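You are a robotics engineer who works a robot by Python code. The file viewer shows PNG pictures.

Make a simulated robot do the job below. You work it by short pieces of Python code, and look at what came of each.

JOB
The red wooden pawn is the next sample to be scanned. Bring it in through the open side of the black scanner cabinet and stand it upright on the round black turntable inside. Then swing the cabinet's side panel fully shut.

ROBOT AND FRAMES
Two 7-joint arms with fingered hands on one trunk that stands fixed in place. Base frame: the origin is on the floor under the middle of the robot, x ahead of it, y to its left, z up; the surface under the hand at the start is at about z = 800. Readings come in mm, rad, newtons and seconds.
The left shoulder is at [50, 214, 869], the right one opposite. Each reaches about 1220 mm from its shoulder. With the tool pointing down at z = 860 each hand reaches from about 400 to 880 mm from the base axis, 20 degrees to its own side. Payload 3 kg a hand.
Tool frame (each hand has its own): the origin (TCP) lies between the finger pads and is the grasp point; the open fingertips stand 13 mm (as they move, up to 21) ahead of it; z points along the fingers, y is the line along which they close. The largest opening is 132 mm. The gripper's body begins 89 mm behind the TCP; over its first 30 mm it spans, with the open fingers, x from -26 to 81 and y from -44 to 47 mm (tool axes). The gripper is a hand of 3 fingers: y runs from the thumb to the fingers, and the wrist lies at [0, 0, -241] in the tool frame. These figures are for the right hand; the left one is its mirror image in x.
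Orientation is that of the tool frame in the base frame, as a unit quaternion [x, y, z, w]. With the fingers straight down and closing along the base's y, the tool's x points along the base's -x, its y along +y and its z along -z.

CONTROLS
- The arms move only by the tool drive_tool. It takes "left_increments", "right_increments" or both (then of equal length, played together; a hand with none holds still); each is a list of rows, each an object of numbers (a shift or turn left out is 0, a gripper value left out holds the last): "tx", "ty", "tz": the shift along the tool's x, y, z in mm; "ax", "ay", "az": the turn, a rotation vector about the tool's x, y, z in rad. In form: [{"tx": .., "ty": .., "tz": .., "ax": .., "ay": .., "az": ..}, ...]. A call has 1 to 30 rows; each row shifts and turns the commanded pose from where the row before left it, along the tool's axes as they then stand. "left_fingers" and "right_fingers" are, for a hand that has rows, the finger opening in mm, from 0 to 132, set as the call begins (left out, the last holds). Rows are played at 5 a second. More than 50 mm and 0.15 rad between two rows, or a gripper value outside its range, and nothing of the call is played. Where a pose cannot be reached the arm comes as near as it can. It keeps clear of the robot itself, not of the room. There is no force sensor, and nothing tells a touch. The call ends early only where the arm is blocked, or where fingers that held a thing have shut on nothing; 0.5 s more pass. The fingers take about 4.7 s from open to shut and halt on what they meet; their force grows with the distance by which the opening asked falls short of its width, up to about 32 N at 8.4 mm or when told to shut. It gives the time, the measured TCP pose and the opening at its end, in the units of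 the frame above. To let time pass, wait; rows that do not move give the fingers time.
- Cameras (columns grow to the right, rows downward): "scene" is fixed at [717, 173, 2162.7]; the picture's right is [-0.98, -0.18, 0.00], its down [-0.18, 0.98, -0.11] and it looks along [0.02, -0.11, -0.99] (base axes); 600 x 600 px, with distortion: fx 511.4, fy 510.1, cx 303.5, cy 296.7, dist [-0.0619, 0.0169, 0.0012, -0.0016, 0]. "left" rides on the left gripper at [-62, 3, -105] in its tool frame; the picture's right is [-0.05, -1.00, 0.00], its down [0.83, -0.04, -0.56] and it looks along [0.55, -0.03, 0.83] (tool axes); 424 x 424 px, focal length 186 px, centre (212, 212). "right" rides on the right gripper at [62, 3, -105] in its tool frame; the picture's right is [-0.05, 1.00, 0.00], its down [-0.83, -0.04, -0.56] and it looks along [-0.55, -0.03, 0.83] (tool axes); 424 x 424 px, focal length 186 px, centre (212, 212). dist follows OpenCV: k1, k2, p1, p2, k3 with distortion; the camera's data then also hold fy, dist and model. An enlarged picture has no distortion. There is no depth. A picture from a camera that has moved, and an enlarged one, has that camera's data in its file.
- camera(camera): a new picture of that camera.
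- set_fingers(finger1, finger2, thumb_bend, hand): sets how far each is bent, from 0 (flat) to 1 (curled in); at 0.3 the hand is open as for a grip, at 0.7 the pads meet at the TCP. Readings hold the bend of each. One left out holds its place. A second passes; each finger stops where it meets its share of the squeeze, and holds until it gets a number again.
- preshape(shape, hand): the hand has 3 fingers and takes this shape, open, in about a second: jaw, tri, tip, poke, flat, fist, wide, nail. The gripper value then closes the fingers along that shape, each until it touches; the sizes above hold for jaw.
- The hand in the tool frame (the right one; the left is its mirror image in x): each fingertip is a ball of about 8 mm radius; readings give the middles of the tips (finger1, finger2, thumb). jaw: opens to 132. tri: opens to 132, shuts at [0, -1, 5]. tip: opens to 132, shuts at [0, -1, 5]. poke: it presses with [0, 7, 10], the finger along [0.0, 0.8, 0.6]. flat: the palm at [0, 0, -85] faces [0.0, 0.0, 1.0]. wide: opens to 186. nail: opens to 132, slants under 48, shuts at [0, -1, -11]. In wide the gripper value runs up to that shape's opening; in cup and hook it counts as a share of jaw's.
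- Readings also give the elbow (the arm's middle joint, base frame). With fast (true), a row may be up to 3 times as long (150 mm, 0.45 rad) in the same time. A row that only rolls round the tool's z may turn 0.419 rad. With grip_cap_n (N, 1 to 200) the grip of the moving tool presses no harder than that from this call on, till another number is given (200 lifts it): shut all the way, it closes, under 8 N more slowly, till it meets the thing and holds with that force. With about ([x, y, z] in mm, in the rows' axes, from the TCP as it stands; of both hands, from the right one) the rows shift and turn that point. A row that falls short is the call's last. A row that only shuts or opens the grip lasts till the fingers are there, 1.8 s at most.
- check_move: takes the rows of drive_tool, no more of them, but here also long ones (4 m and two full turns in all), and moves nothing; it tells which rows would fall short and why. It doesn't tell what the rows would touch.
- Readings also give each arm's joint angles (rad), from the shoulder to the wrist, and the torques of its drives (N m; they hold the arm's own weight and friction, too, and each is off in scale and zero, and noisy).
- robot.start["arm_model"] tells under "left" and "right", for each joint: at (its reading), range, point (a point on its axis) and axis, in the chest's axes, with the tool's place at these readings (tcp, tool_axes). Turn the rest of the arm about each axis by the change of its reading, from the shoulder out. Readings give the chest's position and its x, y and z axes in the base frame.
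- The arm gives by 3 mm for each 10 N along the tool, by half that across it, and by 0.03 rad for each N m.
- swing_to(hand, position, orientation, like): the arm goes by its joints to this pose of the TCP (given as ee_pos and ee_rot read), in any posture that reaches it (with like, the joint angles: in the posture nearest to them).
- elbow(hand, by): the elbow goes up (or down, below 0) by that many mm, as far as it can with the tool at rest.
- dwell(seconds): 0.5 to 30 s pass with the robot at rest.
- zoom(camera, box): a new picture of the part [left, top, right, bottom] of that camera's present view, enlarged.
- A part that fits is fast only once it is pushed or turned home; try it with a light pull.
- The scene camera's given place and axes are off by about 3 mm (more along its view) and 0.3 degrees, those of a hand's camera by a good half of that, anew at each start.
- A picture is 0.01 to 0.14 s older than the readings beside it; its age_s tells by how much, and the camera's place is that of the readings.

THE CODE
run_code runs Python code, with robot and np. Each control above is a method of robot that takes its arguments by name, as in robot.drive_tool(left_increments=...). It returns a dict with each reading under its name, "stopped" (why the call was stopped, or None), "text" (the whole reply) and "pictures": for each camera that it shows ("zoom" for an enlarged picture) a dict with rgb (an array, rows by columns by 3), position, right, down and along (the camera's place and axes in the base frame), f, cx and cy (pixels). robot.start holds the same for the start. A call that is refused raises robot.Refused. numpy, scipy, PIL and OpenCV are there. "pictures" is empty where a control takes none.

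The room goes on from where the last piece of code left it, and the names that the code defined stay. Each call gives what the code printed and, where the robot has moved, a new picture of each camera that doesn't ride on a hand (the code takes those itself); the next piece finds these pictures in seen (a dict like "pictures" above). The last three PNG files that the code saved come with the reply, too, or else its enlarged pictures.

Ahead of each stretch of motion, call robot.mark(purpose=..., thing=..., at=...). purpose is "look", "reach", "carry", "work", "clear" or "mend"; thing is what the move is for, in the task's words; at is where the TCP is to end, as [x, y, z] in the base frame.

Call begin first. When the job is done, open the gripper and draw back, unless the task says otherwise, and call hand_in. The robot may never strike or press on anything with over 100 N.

Request:
begin()

```text
The code runs in /workdir/runs/start0.
time: 0.0
left_ee_pos: [421.3, 112.9, 1197.7]
left_ee_rot: [0.056, 0.998, 0.0, 0.0]
left_opening: 131.9
left_shape: jaw
left_bend: [0.3, 0.3, 0.3]
left_fingertips: [[-12.0, 73.8, 5.5], [11.9, 73.6, 5.0], [-0.5, -74.9, 4.0]]
left_joint angles: [-0.257, -0.003, -0.005, 0.346, 0.01, 0.59, 1.717]
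left_joint torques: [0.65, -8.22, -1.14, -4.5, 0.07, -0.03, -0.05]
left_elbow: [179.8, 179.9, 1503.6]
right_ee_pos: [455.6, -278.2, 1198.5]
right_ee_rot: [0.057, 0.998, 0.0, -0.001]
right_opening: 132.2
right_shape: jaw
right_bend: [0.3, 0.3, 0.3]
right_fingertips: [[11.8, 74.3, 5.2], [-12.1, 73.4, 5.0], [-0.5, -75.0, 4.0]]
right_joint angles: [0.197, 0.019, -0.021, 0.325, 0.044, 0.595, -1.642]
right_joint torques: [0.29, -7.43, 0.23, -4.41, 0.0, 0.05, 0.07]
right_elbow: [207.7, -232.1, 1500.1]
chest position: [0.1, -1.4, 953.3]
chest axes: [[1.0, 0.0, 0.0], [0.0, 1.0, 0.0], [0.0, 0.0, 1.0]]
at 0 s; pictures: scene
```

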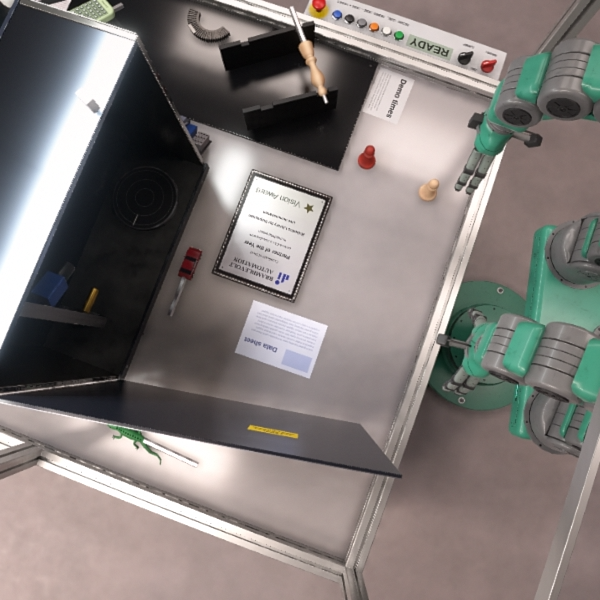

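```python
import numpy as np, cv2
from PIL import Image
print(robot.start.keys())
print(robot.start['arm_model'])
p=robot.start['pictures']['scene']
print({k:v for k,v in p.items() if k!='rgb'})
def save(pic,name,s=1):
    im=Image.fromarray(np.asarray(pic['rgb']).astype(np.uint8))
    if s!=1: im=im.resize((int(im.width*s),int(im.height*s)),Image.LANCZOS)
    im.save(name)
L0=robot.camera(camera='left')['pictures']['left']
R0=robot.camera(camera='right')['pictures']['right']
S0=p
save(S0,'s.png',2);save(L0,'l.png',2);save(R0,'r.png',2)
print({k:v for k,v in L0.items() if k!='rgb'})
print({k:v for k,v in R0.items() if k!='rgb'})
```

```text
dict_keys(['stopped', 'text', 'time', 'left_ee_pos', 'left_ee_rot', 'left_opening', 'left_shape', 'left_bend', 'left_fingertips', 'left_joint angles', 'left_joint torques', 'left_elbow', 'right_ee_pos', 'right_ee_rot', 'right_opening', 'right_shape', 'right_bend', 'right_fingertips', 'right_joint angles', 'right_joint torques', 'right_elbow', 'chest position', 'chest axes', 'pictures', 'arm_model'])
{'left': {'at': [-0.25656, -0.00349, -0.00471, 0.34523, 0.0096, 0.59027, 1.71705], 'range': [[-2.46091, 2.46091], [-0.41888, 0.64577], [-0.62832, 0.62832], [-0.29671, 0.64577], [-2.86234, 2.86234], [-0.68068, 0.68068], [-3.00197, 3.00197]], 'point': [[50.0, 213.8, -85.0], [49.2, 214.0, 151.5], [47.6, 214.0, 303.0], [179.1, 177.1, 548.5], [250.9, 158.2, 563.6], [421.4, 113.1, 484.8], [421.4, 113.1, 424.8]], 'axis': [[0.0, 0.0, 1.0], [0.7615, 2.9017, 0.0], [-1.9344, 0.5077, -0.0207], [1.0149, 3.8689, 0.0374], [-0.9475, 0.2505, -0.1988], [0.7668, 2.9004, -0.0002], [0.0, 0.0001, 1.0]], 'slides': [False, False, False, False, False, False, False], 'tcp': [421.4, 113.1, 243.5], 'tool_axes': [[-0.9937, 0.1119, 0.0], [0.1119, 0.9937, -0.0001], [0.0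, -0.0001, -1.0]]}, 'right': {'at': [0.19652, 0.01833, -0.02147, 0.32463, 0.04416, 0.59586, -1.64288], 'range': [[-2.46091, 2.46091], [-0.41888, 0.64577], [-0.62832, 0.62832], [-0.29671, 0.64577], [-2.86234, 2.86234], [-0.68068, 0.68068], [-3.00197, 3.00197]], 'point': [[50.0, -213.7, -85.0], [54.1, -214.6, 151.5], [62.6, -214.6, 302.7], [208.1, -232.6, 545.3], [280.8, -246.2, 561.6], [454.6, -278.6, 485.0], [454.6, -278.6, 425.0]], 'axis': [[0.0, 0.0, -1.0], [0.5858, 2.9422, 0.0], [1.9585, -0.39, -0.11], [0.7711, 3.9212, -0.1718], [0.96, -0.1793, 0.2152], [0.5509, 2.949, 0.0003], [0.0003, 0.0, -1.0]], 'slides': [False, False, False, False, False, False, False], 'tcp': [454.7, -278.6, 243.6], 'tool_axes': [[-0.9937, 0.1123, -0.0003], [0.1123, 0.9937, 0.0001], [0.0003, 0.0, -1.0]]}}
{'position': array([ 717. ,  173. , 2162.7]), 'right': array([-0.9837, -0.1796,  0.    ]), 'down': array([-0.1785,  0.9775, -0.1124]), 'along': array([ 0.0202, -0.1105, -0.9937]), 'f': 511.4, 'cx': 303.5, 'cy': 296.7, 'fy': 510.1, 'dist': array([-0.0619,  0.0169,  0.0012, -0.0016,  0.    ]), 'model': 'radial', 'age_s': 0.093}
{'position': array([ 483.6,  108.5, 1303.2]), 'right': array([-0.0596, -0.9982, -0.0021]), 'down': array([-0.8303,  0.0485,  0.5552]), 'along': array([-0.5541,  0.0348, -0.8317]), 'f': 185.5, 'cx': 212.0, 'cy': 212.0, 'age_s': 0.088}
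{'position': array([ 394.6, -268.4, 1301.9]), 'right': array([0.1641, 0.9865, 0.001 ]), 'down': array([ 0.8206, -0.137 ,  0.5548]), 'along': array([ 0.5475, -0.0902, -0.8319]), 'f': 185.5, 'cx': 212.0, 'cy': 212.0, 'age_s': 0.075}
at 0 s; pictures: s.png, l.png, r.png
```

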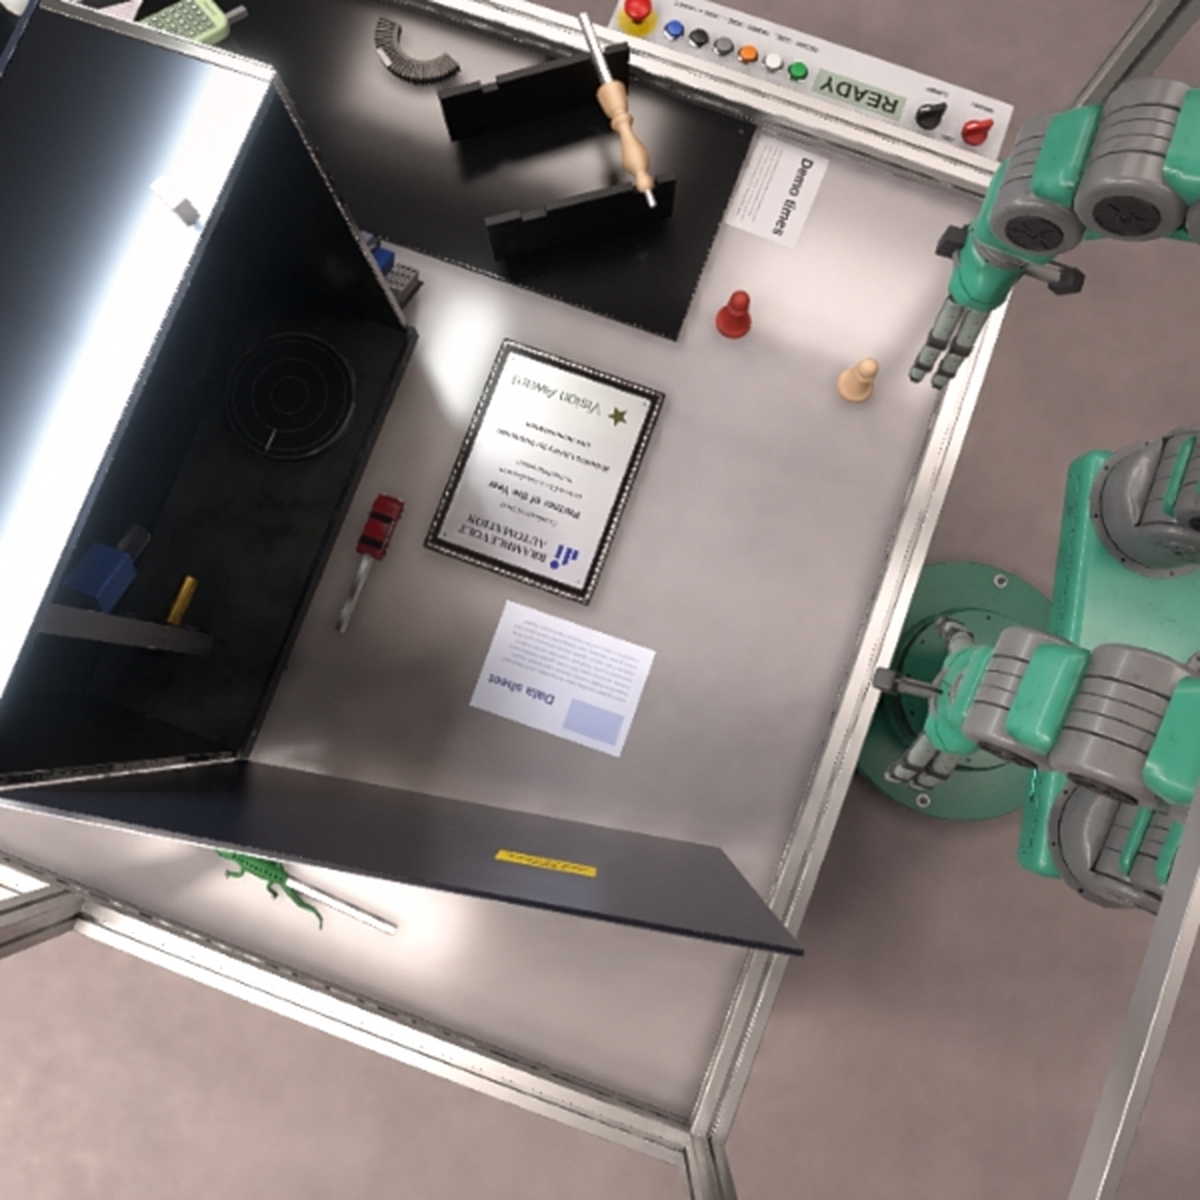

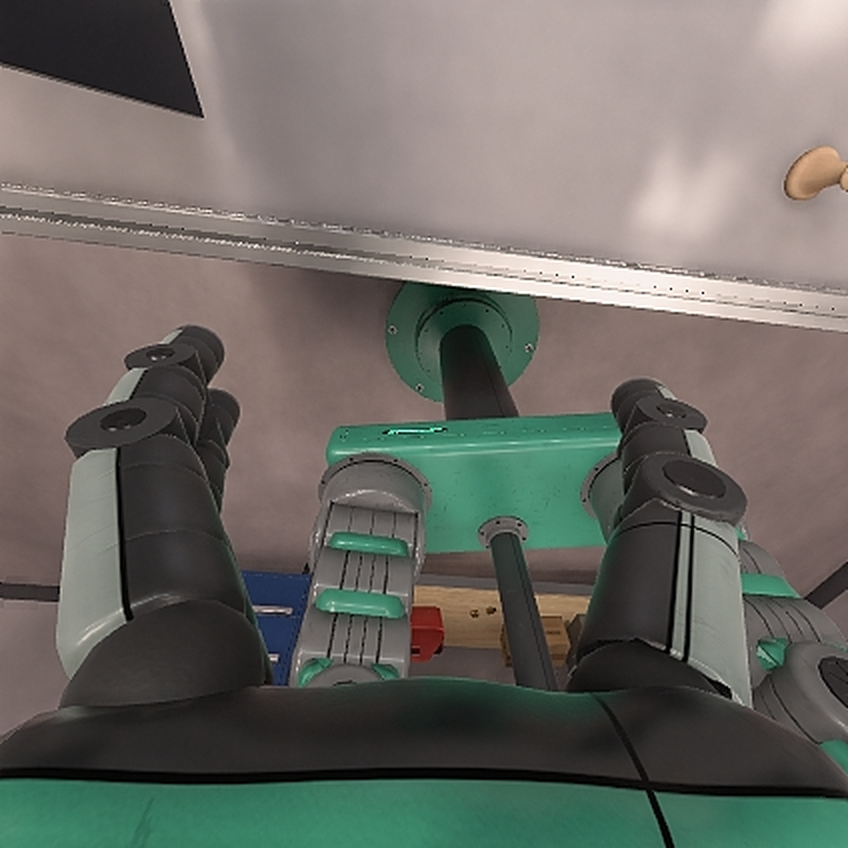

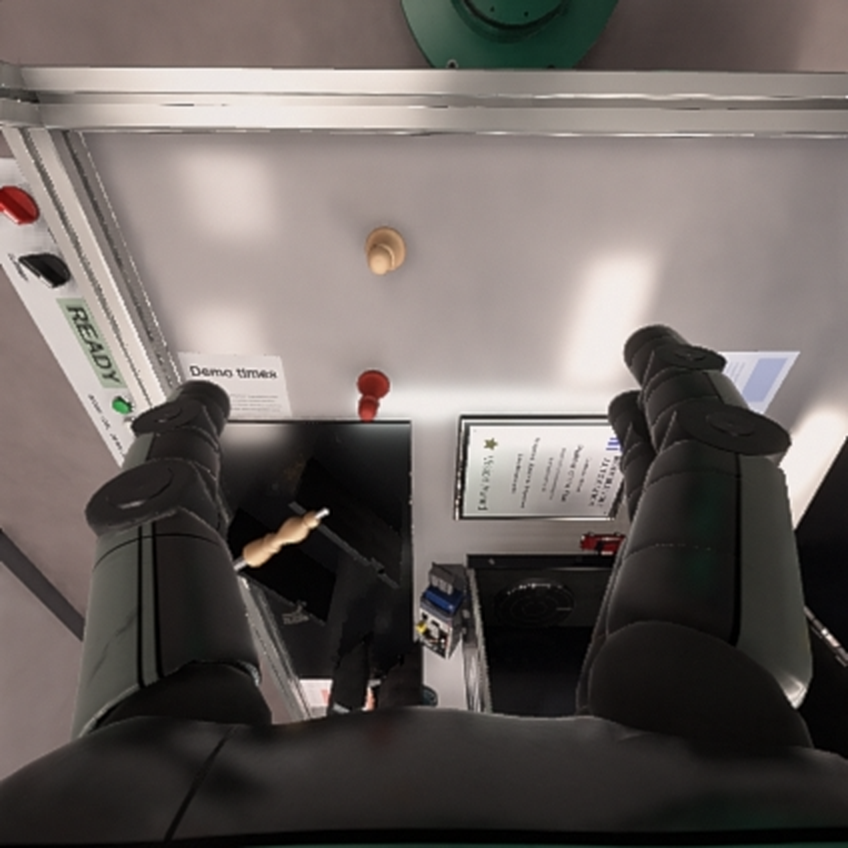

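```python
def zoom(cam,box):
    r=robot.zoom(camera=cam,box=box)
    return r['pictures']['zoom']
def gam(pic,name,g=0.5,s=1):
    a=(255*(np.asarray(pic['rgb'])/255.)**g).astype(np.uint8)
    im=Image.fromarray(a)
    if s!=1: im=im.resize((int(im.width*s),int(im.height*s)),Image.LANCZOS)
    im.save(name)
Z1=zoom('scene',[0,120,240,360]); print(Z1['rgb'].shape,{k:v for k,v in Z1.items() if k!='rgb'})
Z2=zoom('scene',[0,0,240,240])
Z3=zoom('scene',[0,280,240,520])
gam(Z1,'z1.png',0.45,1.6);gam(Z2,'z2.png',0.5,1.6);gam(Z3,'z3.png',0.5,1.6)
```

```text
(600, 600, 3) {'position': array([ 717. ,  173. , 2162.7]), 'right': array([-0.9837, -0.1796,  0.    ]), 'down': array([-0.1785,  0.9775, -0.1124]), 'along': array([ 0.0202, -0.1105, -0.9937]), 'f': 1240.2, 'cx': 754.0, 'cy': 442.6, 'age_s': 0.093}
at 0 s; pictures: z1.png, z2.png, z3.png
```

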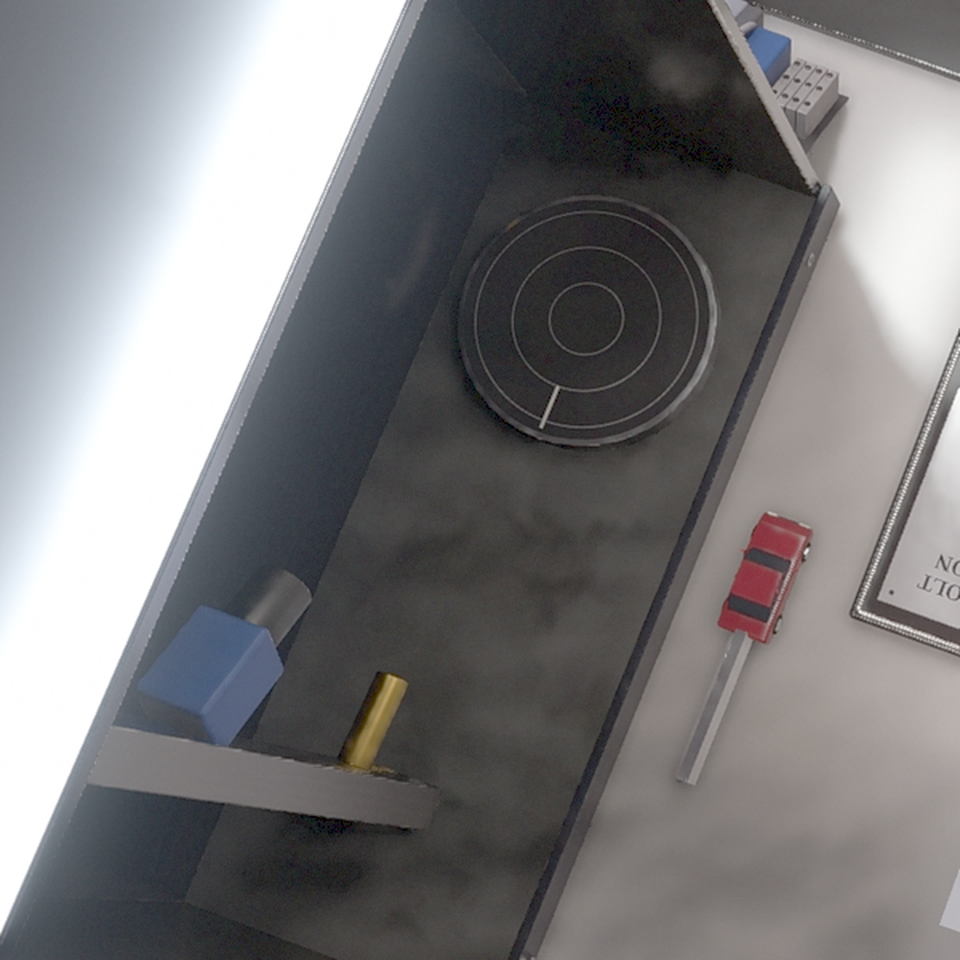

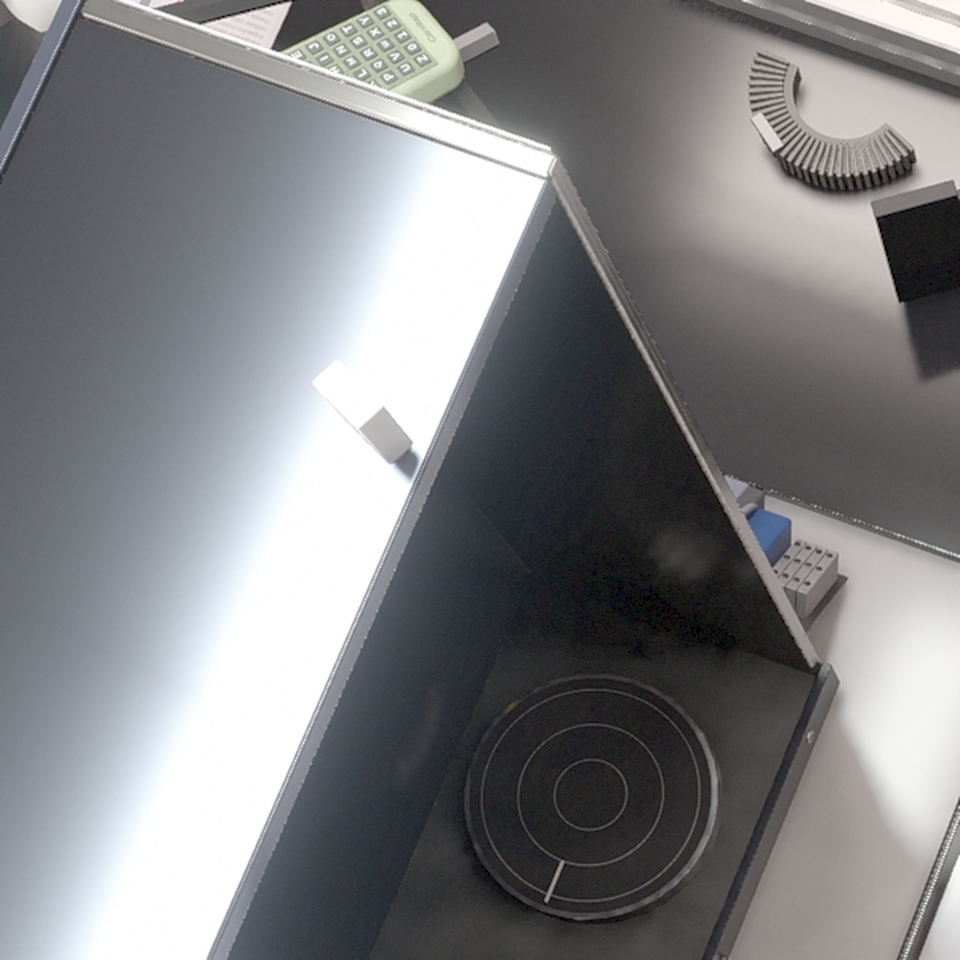

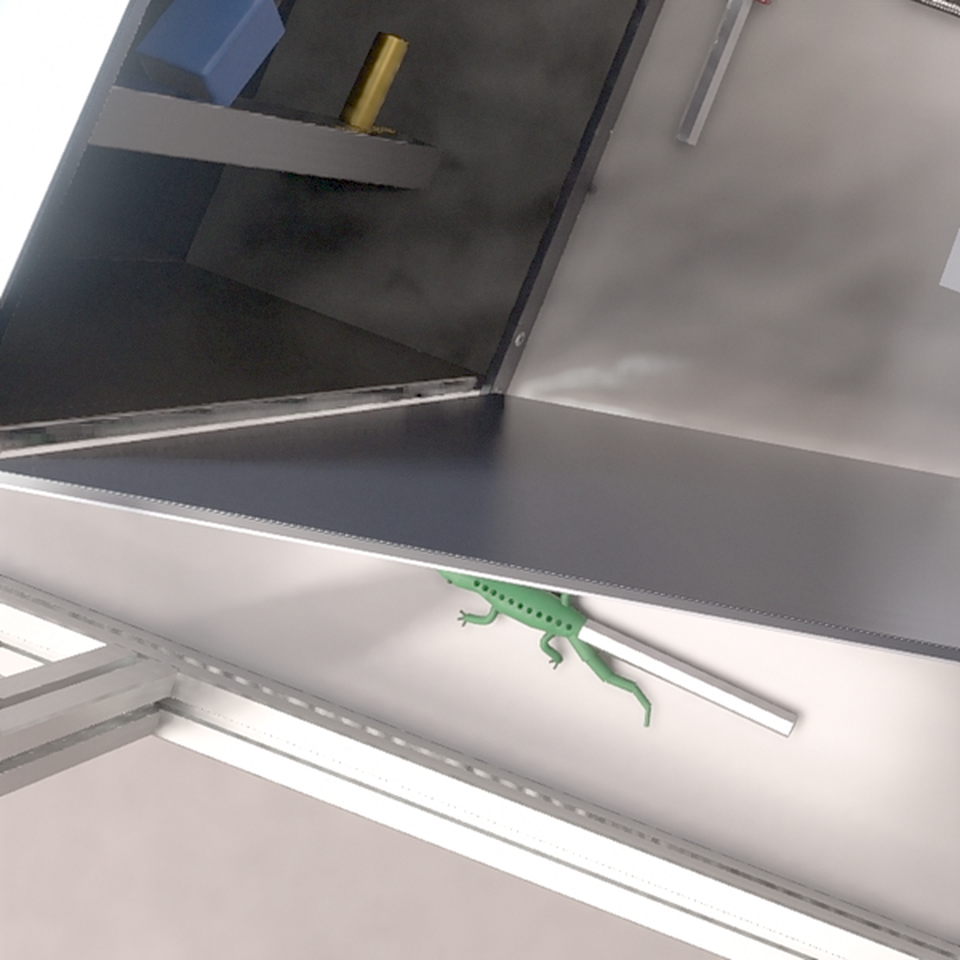

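```python
def ray(pic,u,v):
    f=pic['f']; fy=pic.get('fy',f)
    if pic.get('dist') is not None:
        K=np.array([[f,0,pic['cx']],[0,fy,pic['cy']],[0,0,1.]])
        x,y=cv2.undistortPoints(np.array([[[u,v]]],float),K,np.array(pic['dist'],float))[0,0]
    else:
        x=(u-pic['cx'])/f;y=(v-pic['cy'])/fy
    d=np.array(pic['along'])+x*np.array(pic['right'])+y*np.array(pic['down'])
    return np.array(pic['position'],float),d/np.linalg.norm(d)
def onz(pic,u,v,z):
    o,d=ray(pic,u,v); return o+d*(z-o[2])/d[2]
def proj(pic,P):
    P=np.array(P,float)-pic['position']
    x=P@pic['right'];y=P@pic['down'];z=P@pic['along']
    x=x/z;y=y/z
    if pic.get('dist') is not None:
        k1,k2,p1,p2,k3=pic['dist'];r2=x*x+y*y
        c=1+k1*r2+k2*r2*r2
        x,y=x*c+2*p1*x*y+p2*(r2+2*x*x),y*c+p1*(r2+2*y*y)+2*p2*x*y
    return np.array([pic['f']*x+pic['cx'],pic.get('fy',pic['f'])*y+pic['cy']])
def tri(*rs):
    A=np.zeros((3,3));b=np.zeros(3)
    for o,d in rs:
        M=np.eye(3)-np.outer(d,d);A+=M;b+=M@o
    P=np.linalg.solve(A,b)
    return P,[np.linalg.norm(np.cross(P-o,d)) for o,d in rs]
np.set_printoptions(precision=1,suppress=True)
for n,(u,v) in dict(pawn=(733,321),tan=(855,385),tt=(291,396),hinge=(245,758),doorend=(721,847),cabcorner=(414,330),car=(380,525),plaq1=(505,340),plaq2=(665,395),plaq3=(587,603),plaq4=(425,545)).items():
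    print(n,onz(S0,u/2,v/2,800))
Z4=zoom('scene',[330,120,450,240])
Z5=zoom('scene',[280,380,440,540])
Z6=zoom('right',[150,100,270,220])
gam(Z4,'z4.png',0.8,1.6);gam(Z5,'z5.png',0.7,1.6);gam(Z6,'z6.png',0.8,2)
print(Z6['rgb'].shape)
```

```text
pawn [ 640.8 -386.5  800. ]
tan [ 459.3 -326.4  800. ]
tt [1223.3 -171.1  800. ]
hinge [1177.3  324.1  800. ]
doorend [537.5 324.1 800. ]
cabcorner [1074.8 -294.   800. ]
car [1063.9  -15.4  800. ]
plaq1 [ 947.3 -301.9  800. ]
plaq2 [ 715.6 -263.8  800. ]
plaq3 [768.7  39.  800. ]
plaq4 [998.2   0.7 800. ]
(424, 424, 3)
at 0 s; pictures: z4.png, z5.png, z6.png
```

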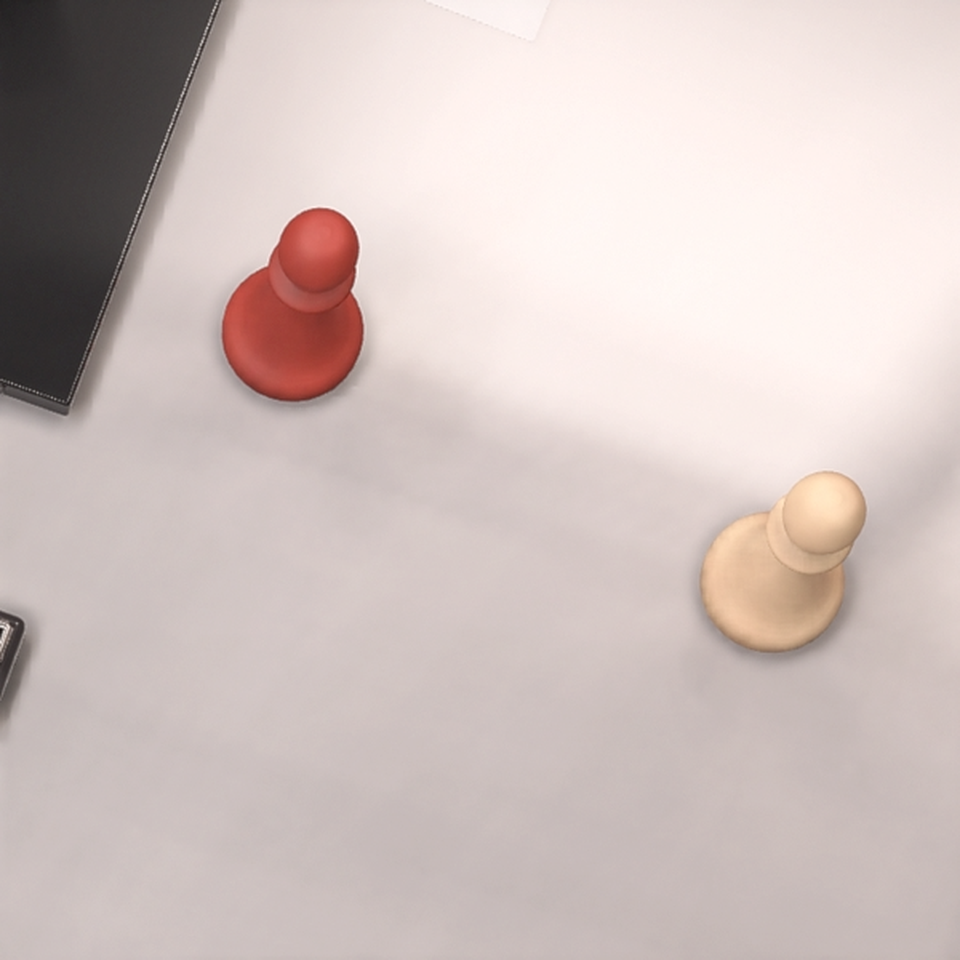

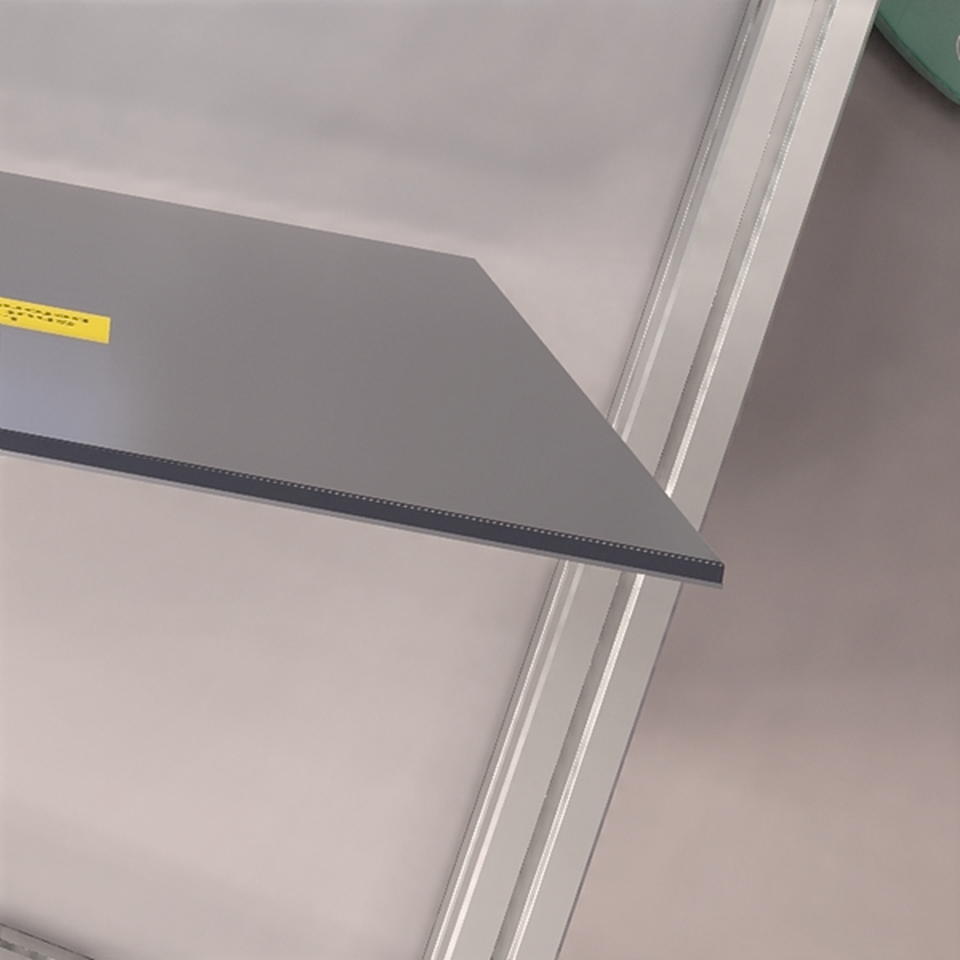

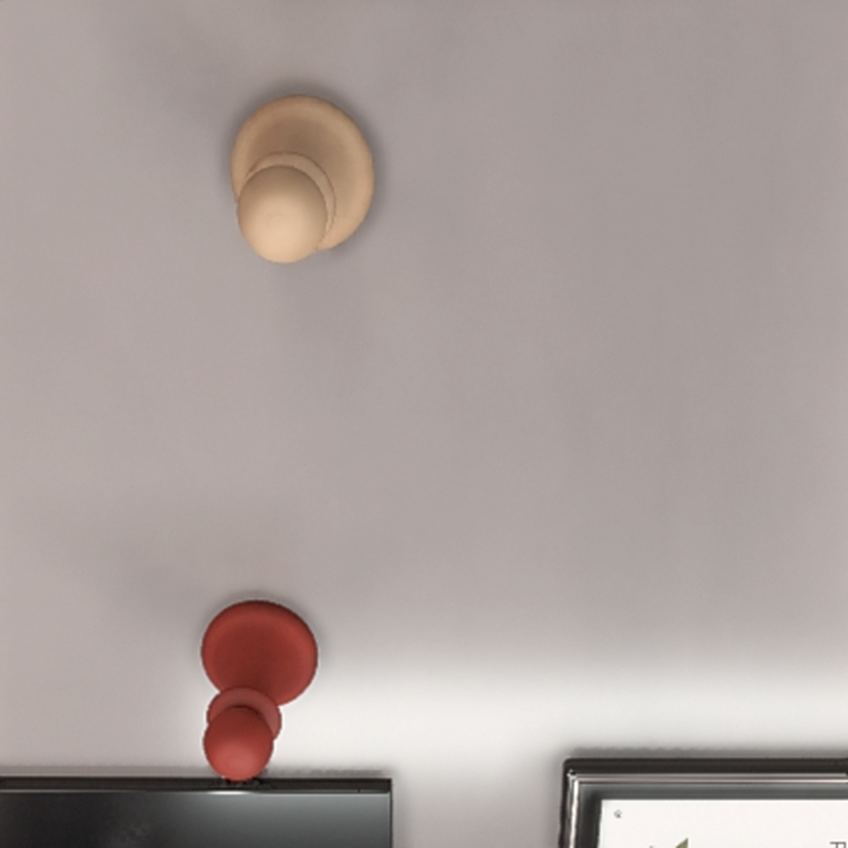

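```python
def rz(pic,u,v,s): return ray(pic,(u+.5)/s-.5,(v+.5)/s-.5)
print('head',tri(rz(Z4,319,249,1.6),rz(Z6,238.5,743,2)))
print('base',tri(rz(Z4,293,333,1.6),rz(Z6,259.5,654,2)))
print('collar',tri(rz(Z4,312,271,1.6),rz(Z6,244,718,2)))
print('thead',tri(rz(Z4,825,513,1.6),rz(Z6,282,214,2)))
print('tbase',tri(rz(Z4,772,582,1.6),rz(Z6,303,173,2)))
print('matcorner',tri(rz(Z4,69,404,1.6),rz(Z6,391,791,2)))
print(Z4['f'],Z6['f'])
P=np.array([641,-386,805.]); dz=(P-Z4['position'])@Z4['along']; print('base d',141/1.6*dz/Z4['f'])
P=np.array([641,-386,870.]); dz=(P-Z4['position'])@Z4['along']; print('head d',80/1.6*dz/Z4['f'], 'collar',87/1.6*dz/Z4['f'])
print('door bottom corner',tri(rz(Z5,475,258,1.6),rz(L0,203,118,2)))
Z7=zoom('right',[200,250,320,370])
Z8=zoom('left',[0,0,140,140])
Z9=zoom('right',[324,200,424,360])
gam(Z7,'z7.png',0.45,2.3);gam(Z8,'z8.png',0.6,2);gam(Z9,'z9.png',0.5,2)
```

```text
head (array([ 640.6, -386. ,  875. ]), [np.float64(0.4604025552098002), np.float64(0.4604025552096248)])
base (array([ 640.4, -385.8,  802.3]), [np.float64(0.8471547793067252), np.float64(0.8471547793067411)])
collar (array([ 640.6, -386.1,  856.1]), [np.float64(0.5331264509032093), np.float64(0.5331264509032183)])
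thead (array([ 460.1, -326.5,  874.4]), [np.float64(0.7343672787802149), np.float64(0.7343672787800651)])
tbase (array([ 459.8, -326.5,  801. ]), [np.float64(0.42231522689119966), np.float64(0.4223152268912358)])
matcorner (array([ 713.7, -342.4,  810.6]), [np.float64(0.4353621217093694), np.float64(0.43536212170953426)])
2497.3 655.3
base d 49.7343859843631
head d 26.92488467544948 collar 29.28081208455131
door bottom corner (array([543.8, 320.1, 841.1]), [np.float64(0.1827514704625983), np.float64(0.18275147046258328)])
at 0 s; pictures: z7.png, z8.png, z9.png
```

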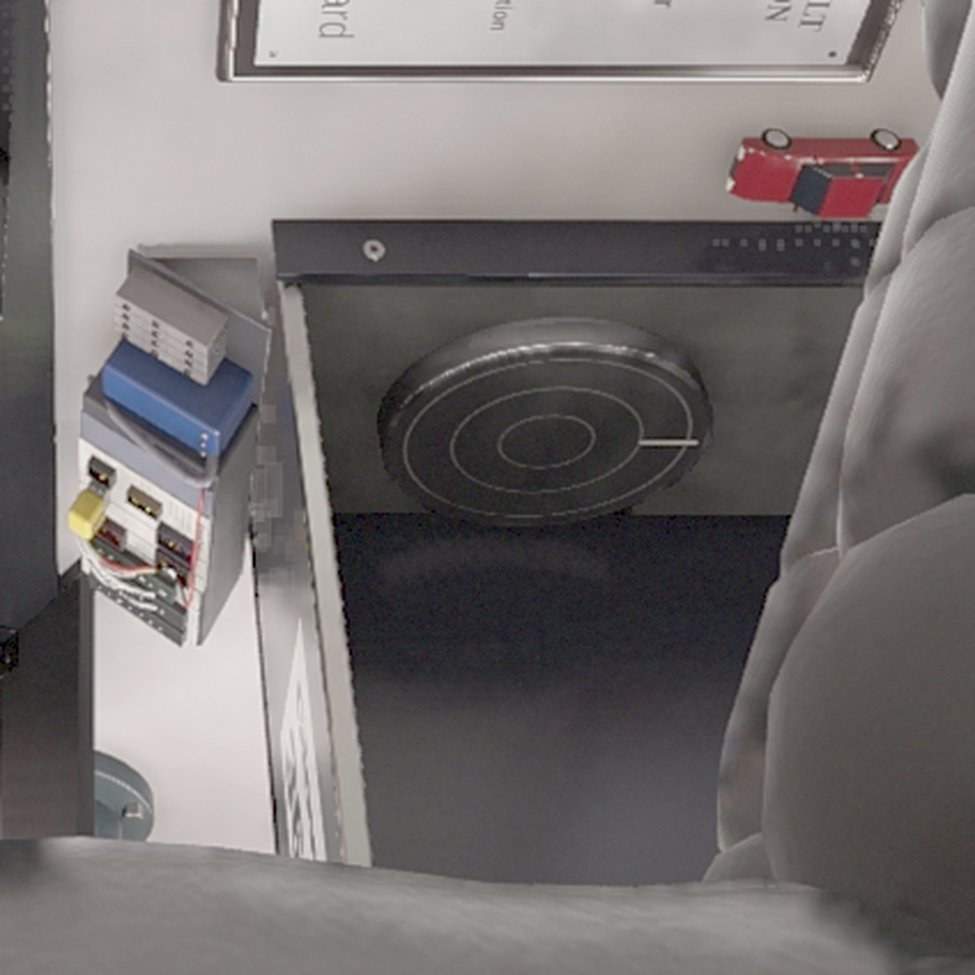

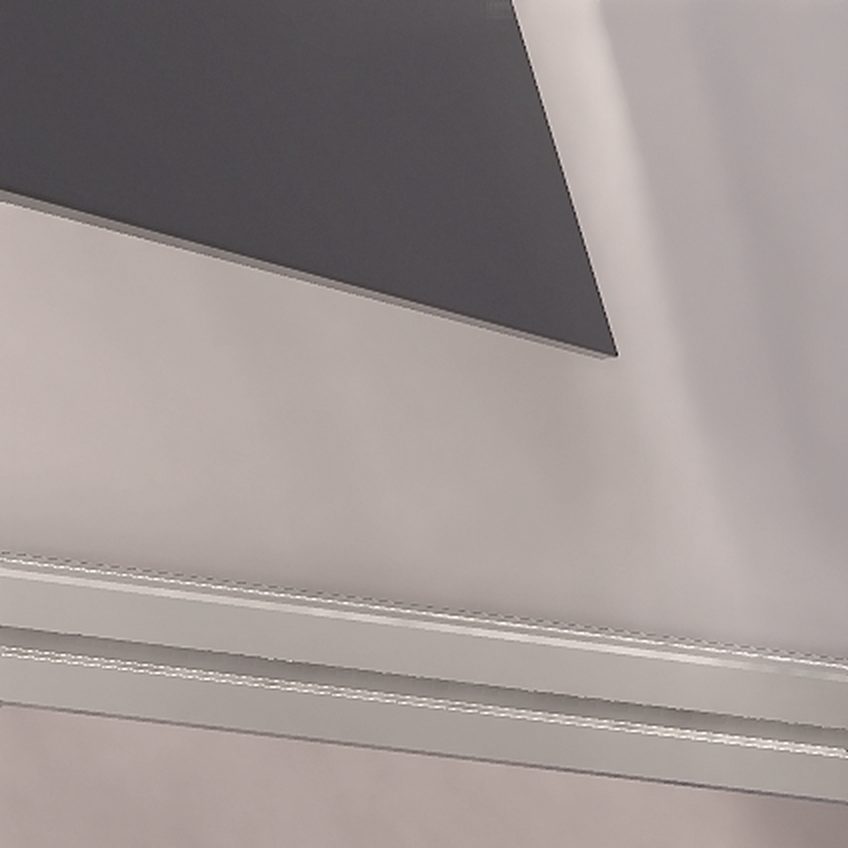

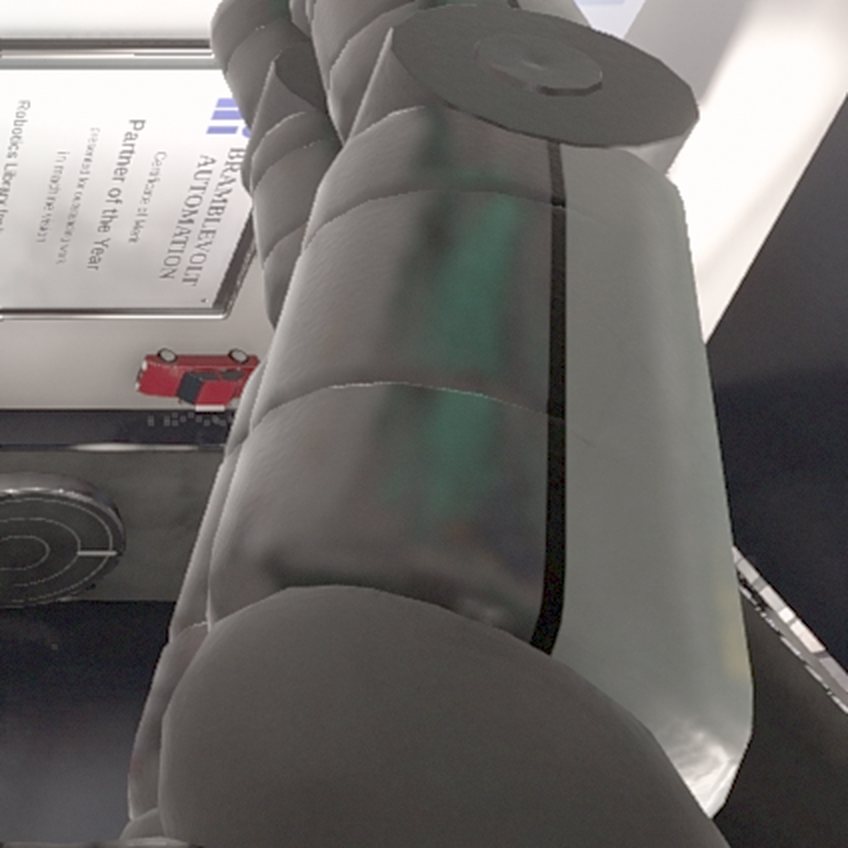

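```python
s7=975/424
print('tt',tri(rz(Z1,586.5,318.5,1.6),rz(Z7,547,441,s7)))
print('tt mark in',tri(rz(Z1,557,386,1.6),rz(Z7,640,442,s7)))
print('tt mark out',tri(rz(Z1,541,429,1.6),rz(Z7,697,442,s7)))
print('screw',tri(rz(Z1,811,259,1.6),rz(Z7,374,249,s7)))
print('base corner low',tri(rz(Z1,838,203,1.6),rz(Z7,273,220,s7)))
print('base corner top',tri(rz(Z1,829,186,1.6),rz(Z7,277,274,s7)))
print('wall bottom inner',tri(rz(Z1,812,193,1.6),rz(Z7,299,286,s7)))
# verticals
def vert(r,xy):
    o,d=r; t=((np.array(xy)-o[:2])@d[:2])/(d[:2]@d[:2]); P=o+t*d; return P,np.linalg.norm(P[:2]-xy)
print('door top',vert(rz(Z5,723,563,1.6),[543.8,320.1]))
def oz(r,z):
    o,d=r; return o+d*(z-o[2])/d[2]
for z in (830,835,840):
  print(z,'hinge',oz(rz(Z3,497,393,1.6),z),'wall bottom',oz(rz(Z1,812,193,1.6),z),'back',oz(rz(Z1,186,902,1.6),z),oz(rz(Z1,500,160,1.6),z),'post',oz(rz(Z1,437,790,1.6),z),oz(rz(Z1,425,828,1.6),z))
xy=oz(rz(Z1,812,193,1.6),838)[:2]
print('top corner',vert(rz(Z2,552,178,1.6),xy))
```

```text
tt (array([1205.9, -159.1,  853.1]), [np.float64(0.1521876482643161), np.float64(0.1521876482641054)])
tt mark in (array([1215.6, -109.7,  852.8]), [np.float64(0.07198498323532776), np.float64(0.07198498323548352)])
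tt mark out (array([1220. ,  -79.1,  852.9]), [np.float64(0.45106458904838553), np.float64(0.4510645890484136)])
screw (array([1073.3, -237.8,  819.2]), [np.float64(0.03397862816430434), np.float64(0.033978628164515655)])
base corner low (array([1067.8, -287.3,  799.7]), [np.float64(0.24262142127672062), np.float64(0.2426214212767215)])
base corner top (array([1068.5, -288.1,  831.1]), [np.float64(0.19912653451552065), np.float64(0.19912653451566145)])
wall bottom inner (array([1078.1, -279. ,  833.2]), [np.float64(1.0126150112261827), np.float64(1.0126150112261927)])
door top (array([ 543.8,  320.1, 1397.3]), np.float64(0.03876854306381822))
830 hinge [1168.9  322.8  830. ] wall bottom [1079.3 -281.2  830. ] back [1391.9  275.4  830. ] [1298.3 -265.5  830. ] post [1243.5  172.1  830. ] [1245.8  198.5  830. ]
835 hinge [1167.2  322.2  835. ] wall bottom [1078.  -279.5  835. ] back [1389.4  275.1  835. ] [1296.1 -263.8  835. ] post [1241.6  172.1  835. ] [1243.8  198.4  835. ]
840 hinge [1165.5  321.7  840. ] wall bottom [1076.6 -277.8  840. ] back [1386.9  274.7  840. ] [1293.9 -262.2  840. ] post [1239.6  172.1  840. ] [1241.8  198.3  840. ]
top corner (array([1076.3, -279.1, 1396.3]), np.float64(1.093705958579647))
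at 0 s; pictures: none, as the robot has not moved
```

```python
Za=zoom('scene',[420,0,600,200]);Zb=zoom('scene',[400,280,600,480]);Zc=zoom('scene',[300,300,600,600])
gam(Za,'za.png',0.7,1.6);gam(Zb,'zb.png',0.7,1.6);gam(Zc,'zc.png',0.7,1.6)
print(Za['rgb'].shape)
for n,(u,v) in dict(FL=(700,1145),mid=(860,640),FR=(1020,200),BL=(80,910)).items():
    print(n,onz(S0,u/2,v/2,820))
for z in (1600,1700,1800):
    print(z,onz(S0,1110/2,1195/2,z),onz(S0,1199/2,860/2,z))
```

```text
(600, 600, 3)
FL [501.6 694.4 820. ]
mid [404.4  24.6 820. ]
FR [ 270.7 -633.   820. ]
BL [1342.7  554.3  820. ]
1600 [ 404.7  381.2 1600. ] [ 380.7  197.3 1600. ]
1700 [ 460.2  344.2 1700. ] [ 440.5  193.  1700. ]
1800 [ 515.7  307.2 1800. ] [ 500.2  188.6 1800. ]
at 0 s; pictures: za.png, zb.png, zc.png
```

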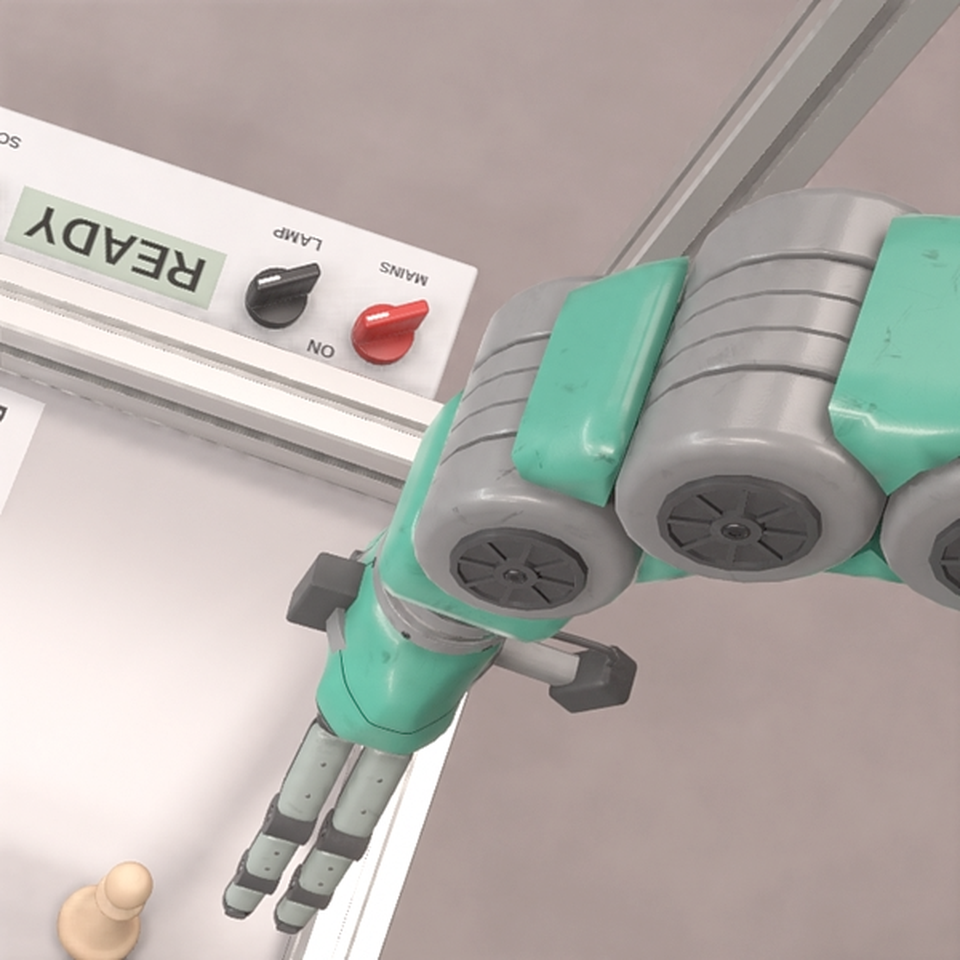

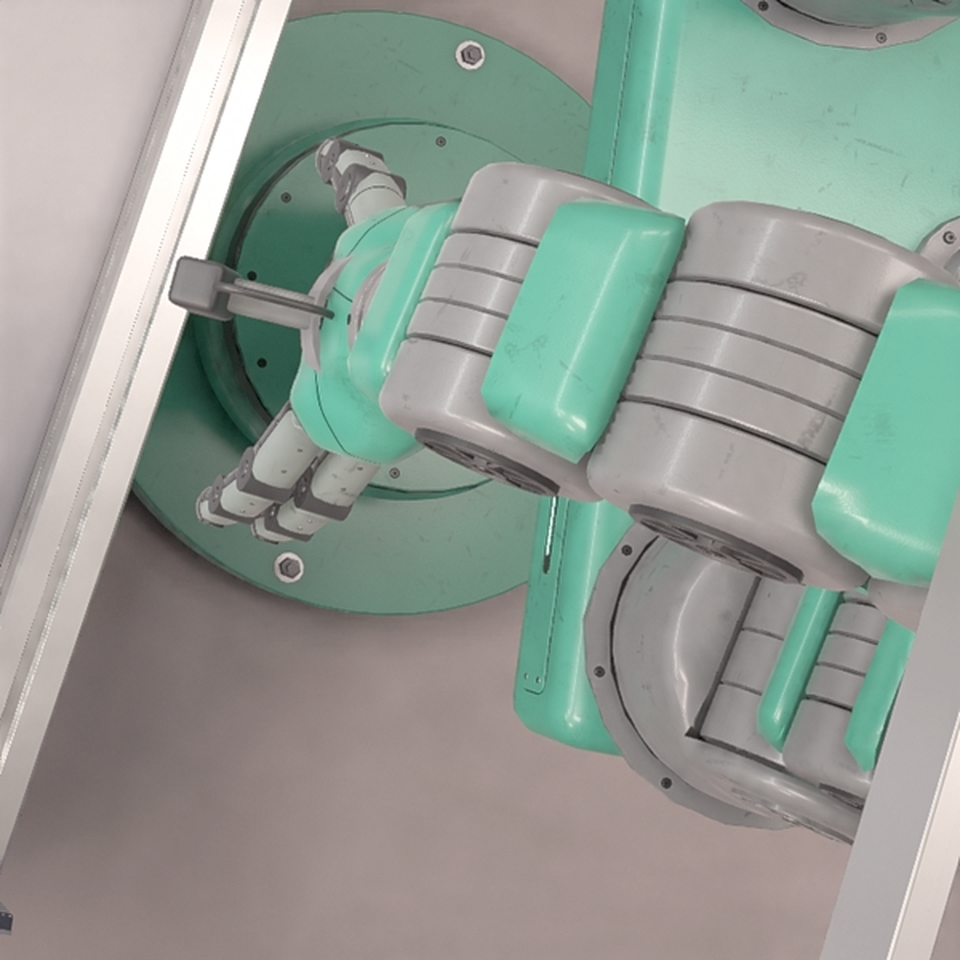

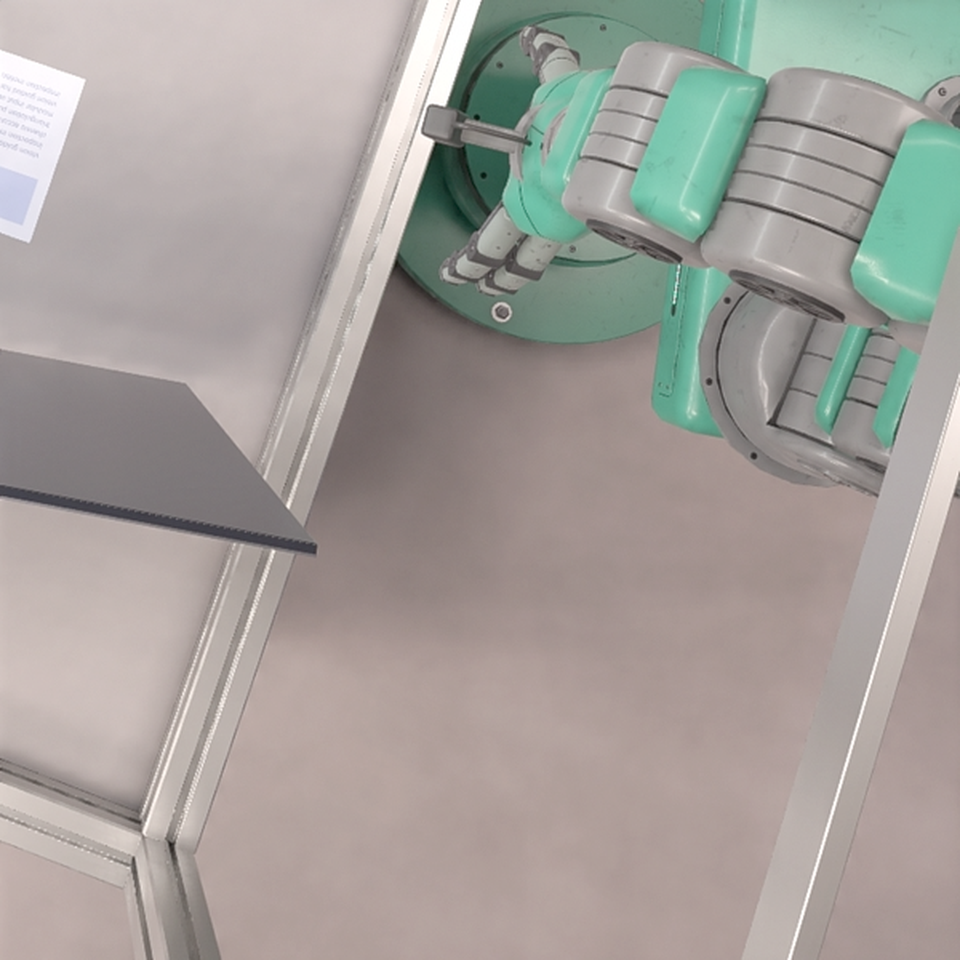

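```python
from scipy.spatial.transform import Rotation as Ro, Slerp
from scipy.optimize import least_squares
AM=robot.start['arm_model'];CH=np.array(robot.start['chest position'])
def fk(h,q,pts=False):
    m=AM[h];Rr=np.eye(3);t=np.zeros(3);out=[]
    for i in range(7):
        p=np.array(m['point'][i]);a=np.array(m['axis'][i])
        out.append(Rr@p+t+CH)
        Ri=Ro.from_rotvec(a*(q[i]-m['at'][i])).as_matrix()
        t=Rr@(p-Ri@p)+t;Rr=Rr@Ri
    P=Rr@np.array(m['tcp'])+t+CH;Rt=Rr@np.array(m['tool_axes']).T
    return (P,Rt,np.array(out)) if pts else (P,Rt)
def ik(h,P,Rt,q0=None):
    m=AM[h];rg=np.array(m['range'])
    q0=np.array(m['at'] if q0 is None else q0);q0=np.clip(q0,rg[:,0]+1e-4,rg[:,1]-1e-4)
    def f(q):
        p,r=fk(h,q)
        return np.r_[p-P,300*Ro.from_matrix(r@Rt.T).as_rotvec(),0.5*(q-q0)]
    s=least_squares(f,q0,bounds=(rg[:,0],rg[:,1]))
    return s.x,np.linalg.norm(s.fun[:6])
def ori(yaw,tilt,roll=0):
    # z: heading yaw, tilt below horizontal; roll 0: tool y to the left, tool x down/back
    y,t=np.radians([yaw,tilt])
    z=np.array([np.cos(y)*np.cos(t),np.sin(y)*np.cos(t),-np.sin(t)]);yy=np.array([-np.sin(y),np.cos(y),0]);x=np.cross(yy,z)
    return np.c_[x,yy,z]@Ro.from_rotvec([0,0,np.radians(roll)]).as_matrix()
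np.set_printoptions(precision=2,suppress=True,linewidth=150)
for tilt in (10,20,25,30,35,40,45,50):
    for nm,P,yaw in (('tt',[1206,-159,910],3),('pawn',[640.6,-386,856],-16)):
        q,e=ik('right',np.array(P),ori(yaw,tilt))
        print(tilt,nm,q,round(e,1))
# box on the right hand
st=robot.start
Pr=np.array(st['right_ee_pos']);Rr=Ro.from_quat(st['right_ee_rot']).as_matrix()
for uv in [(288,620),(320,552),(362,560),(325,630),(635,670),(570,712),(625,708),(608,648),(405,635)]:
    o,d=rz(Za,*uv,1.6);o=Rr.T@(o-Pr);d=Rr.T@d
    print(uv,[o+d*(yy-o[1])/d[1] for yy in(-12,0,12)])
```

```text
10 tt [-0.04  0.47 -0.01 -0.03  0.    0.15 -1.57] 246.8
10 pawn [ 0.27  0.38  0.02  0.43 -0.03 -0.38 -1.58] 0.0
20 tt [-0.04  0.46 -0.   -0.03  0.    0.19 -1.57] 249.6
20 pawn [ 0.26  0.35  0.03  0.44 -0.03 -0.29 -1.59] 0.0
25 tt [-0.04  0.46 -0.   -0.03  0.    0.21 -1.57] 252.8
25 pawn [ 0.26  0.33  0.03  0.44 -0.03 -0.25 -1.6 ] 0.0
30 tt [-0.04  0.46 -0.   -0.03  0.    0.23 -1.57] 257.2
30 pawn [ 0.26  0.31  0.04  0.44 -0.03 -0.2  -1.61] 0.0
35 tt [-0.04  0.45 -0.   -0.03  0.    0.25 -1.57] 262.7
35 pawn [ 0.26  0.3   0.04  0.43 -0.02 -0.15 -1.62] 0.0
40 tt [-0.04  0.45 -0.   -0.03  0.    0.27 -1.57] 269.3
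40 pawn [ 0.26  0.29  0.04  0.42 -0.01 -0.09 -1.64] 0.0
45 tt [-0.04  0.45 -0.   -0.03  0.    0.29 -1.57] 276.9
45 pawn [ 0.27  0.28  0.03  0.41  0.01 -0.04 -1.64] 0.0
50 tt [-0.04  0.44 -0.   -0.03  0.    0.31 -1.57] 285.5
50 pawn [ 0.28  0.27  0.02  0.4   0.03  0.01 -1.64] 0.0
(288, 620) [array([-37.85, -12.  , -70.42]), array([-41.98,   0.  , -92.32]), array([ -46.11,   12.  , -114.22])]
(320, 552) [array([ -43.36,  -12.  , -124.83]), array([ -47.35,    0.  , -145.4 ]), array([ -51.34,   12.  , -165.97])]
(362, 560) [array([ -27.78,  -12.  , -127.45]), array([ -32.15,    0.  , -147.96]), array([ -36.53,   12.  , -168.46])]
(325, 630) [array([-22.53, -12.  , -70.84]), array([-27.04,   0.  , -92.74]), array([ -31.54,   12.  , -114.63])]
(635, 670) [array([  89.42,  -12.  , -105.66]), array([  82.18,    0.  , -126.7 ]), array([  74.93,   12.  , -147.74])]
(570, 712) [array([ 83.5 , -12.  , -61.83]), array([ 76.4 ,   0.  , -83.94]), array([  69.3 ,   12.  , -106.06])]
(625, 708) [array([ 99.41, -12.  , -76.55]), array([ 91.92,   0.  , -98.31]), array([  84.43,   12.  , -120.06])]
(608, 648) [array([  74.04,  -12.  , -115.43]), array([  67.17,    0.  , -136.23]), array([  60.3 ,   12.  , -157.03])]
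(405, 635) [array([  5.78, -12.  , -83.99]), array([   0.58,   -0.  , -105.56]), array([  -4.62,   12.  , -127.13])]
at 0 s; pictures: none, as the robot has not moved
```

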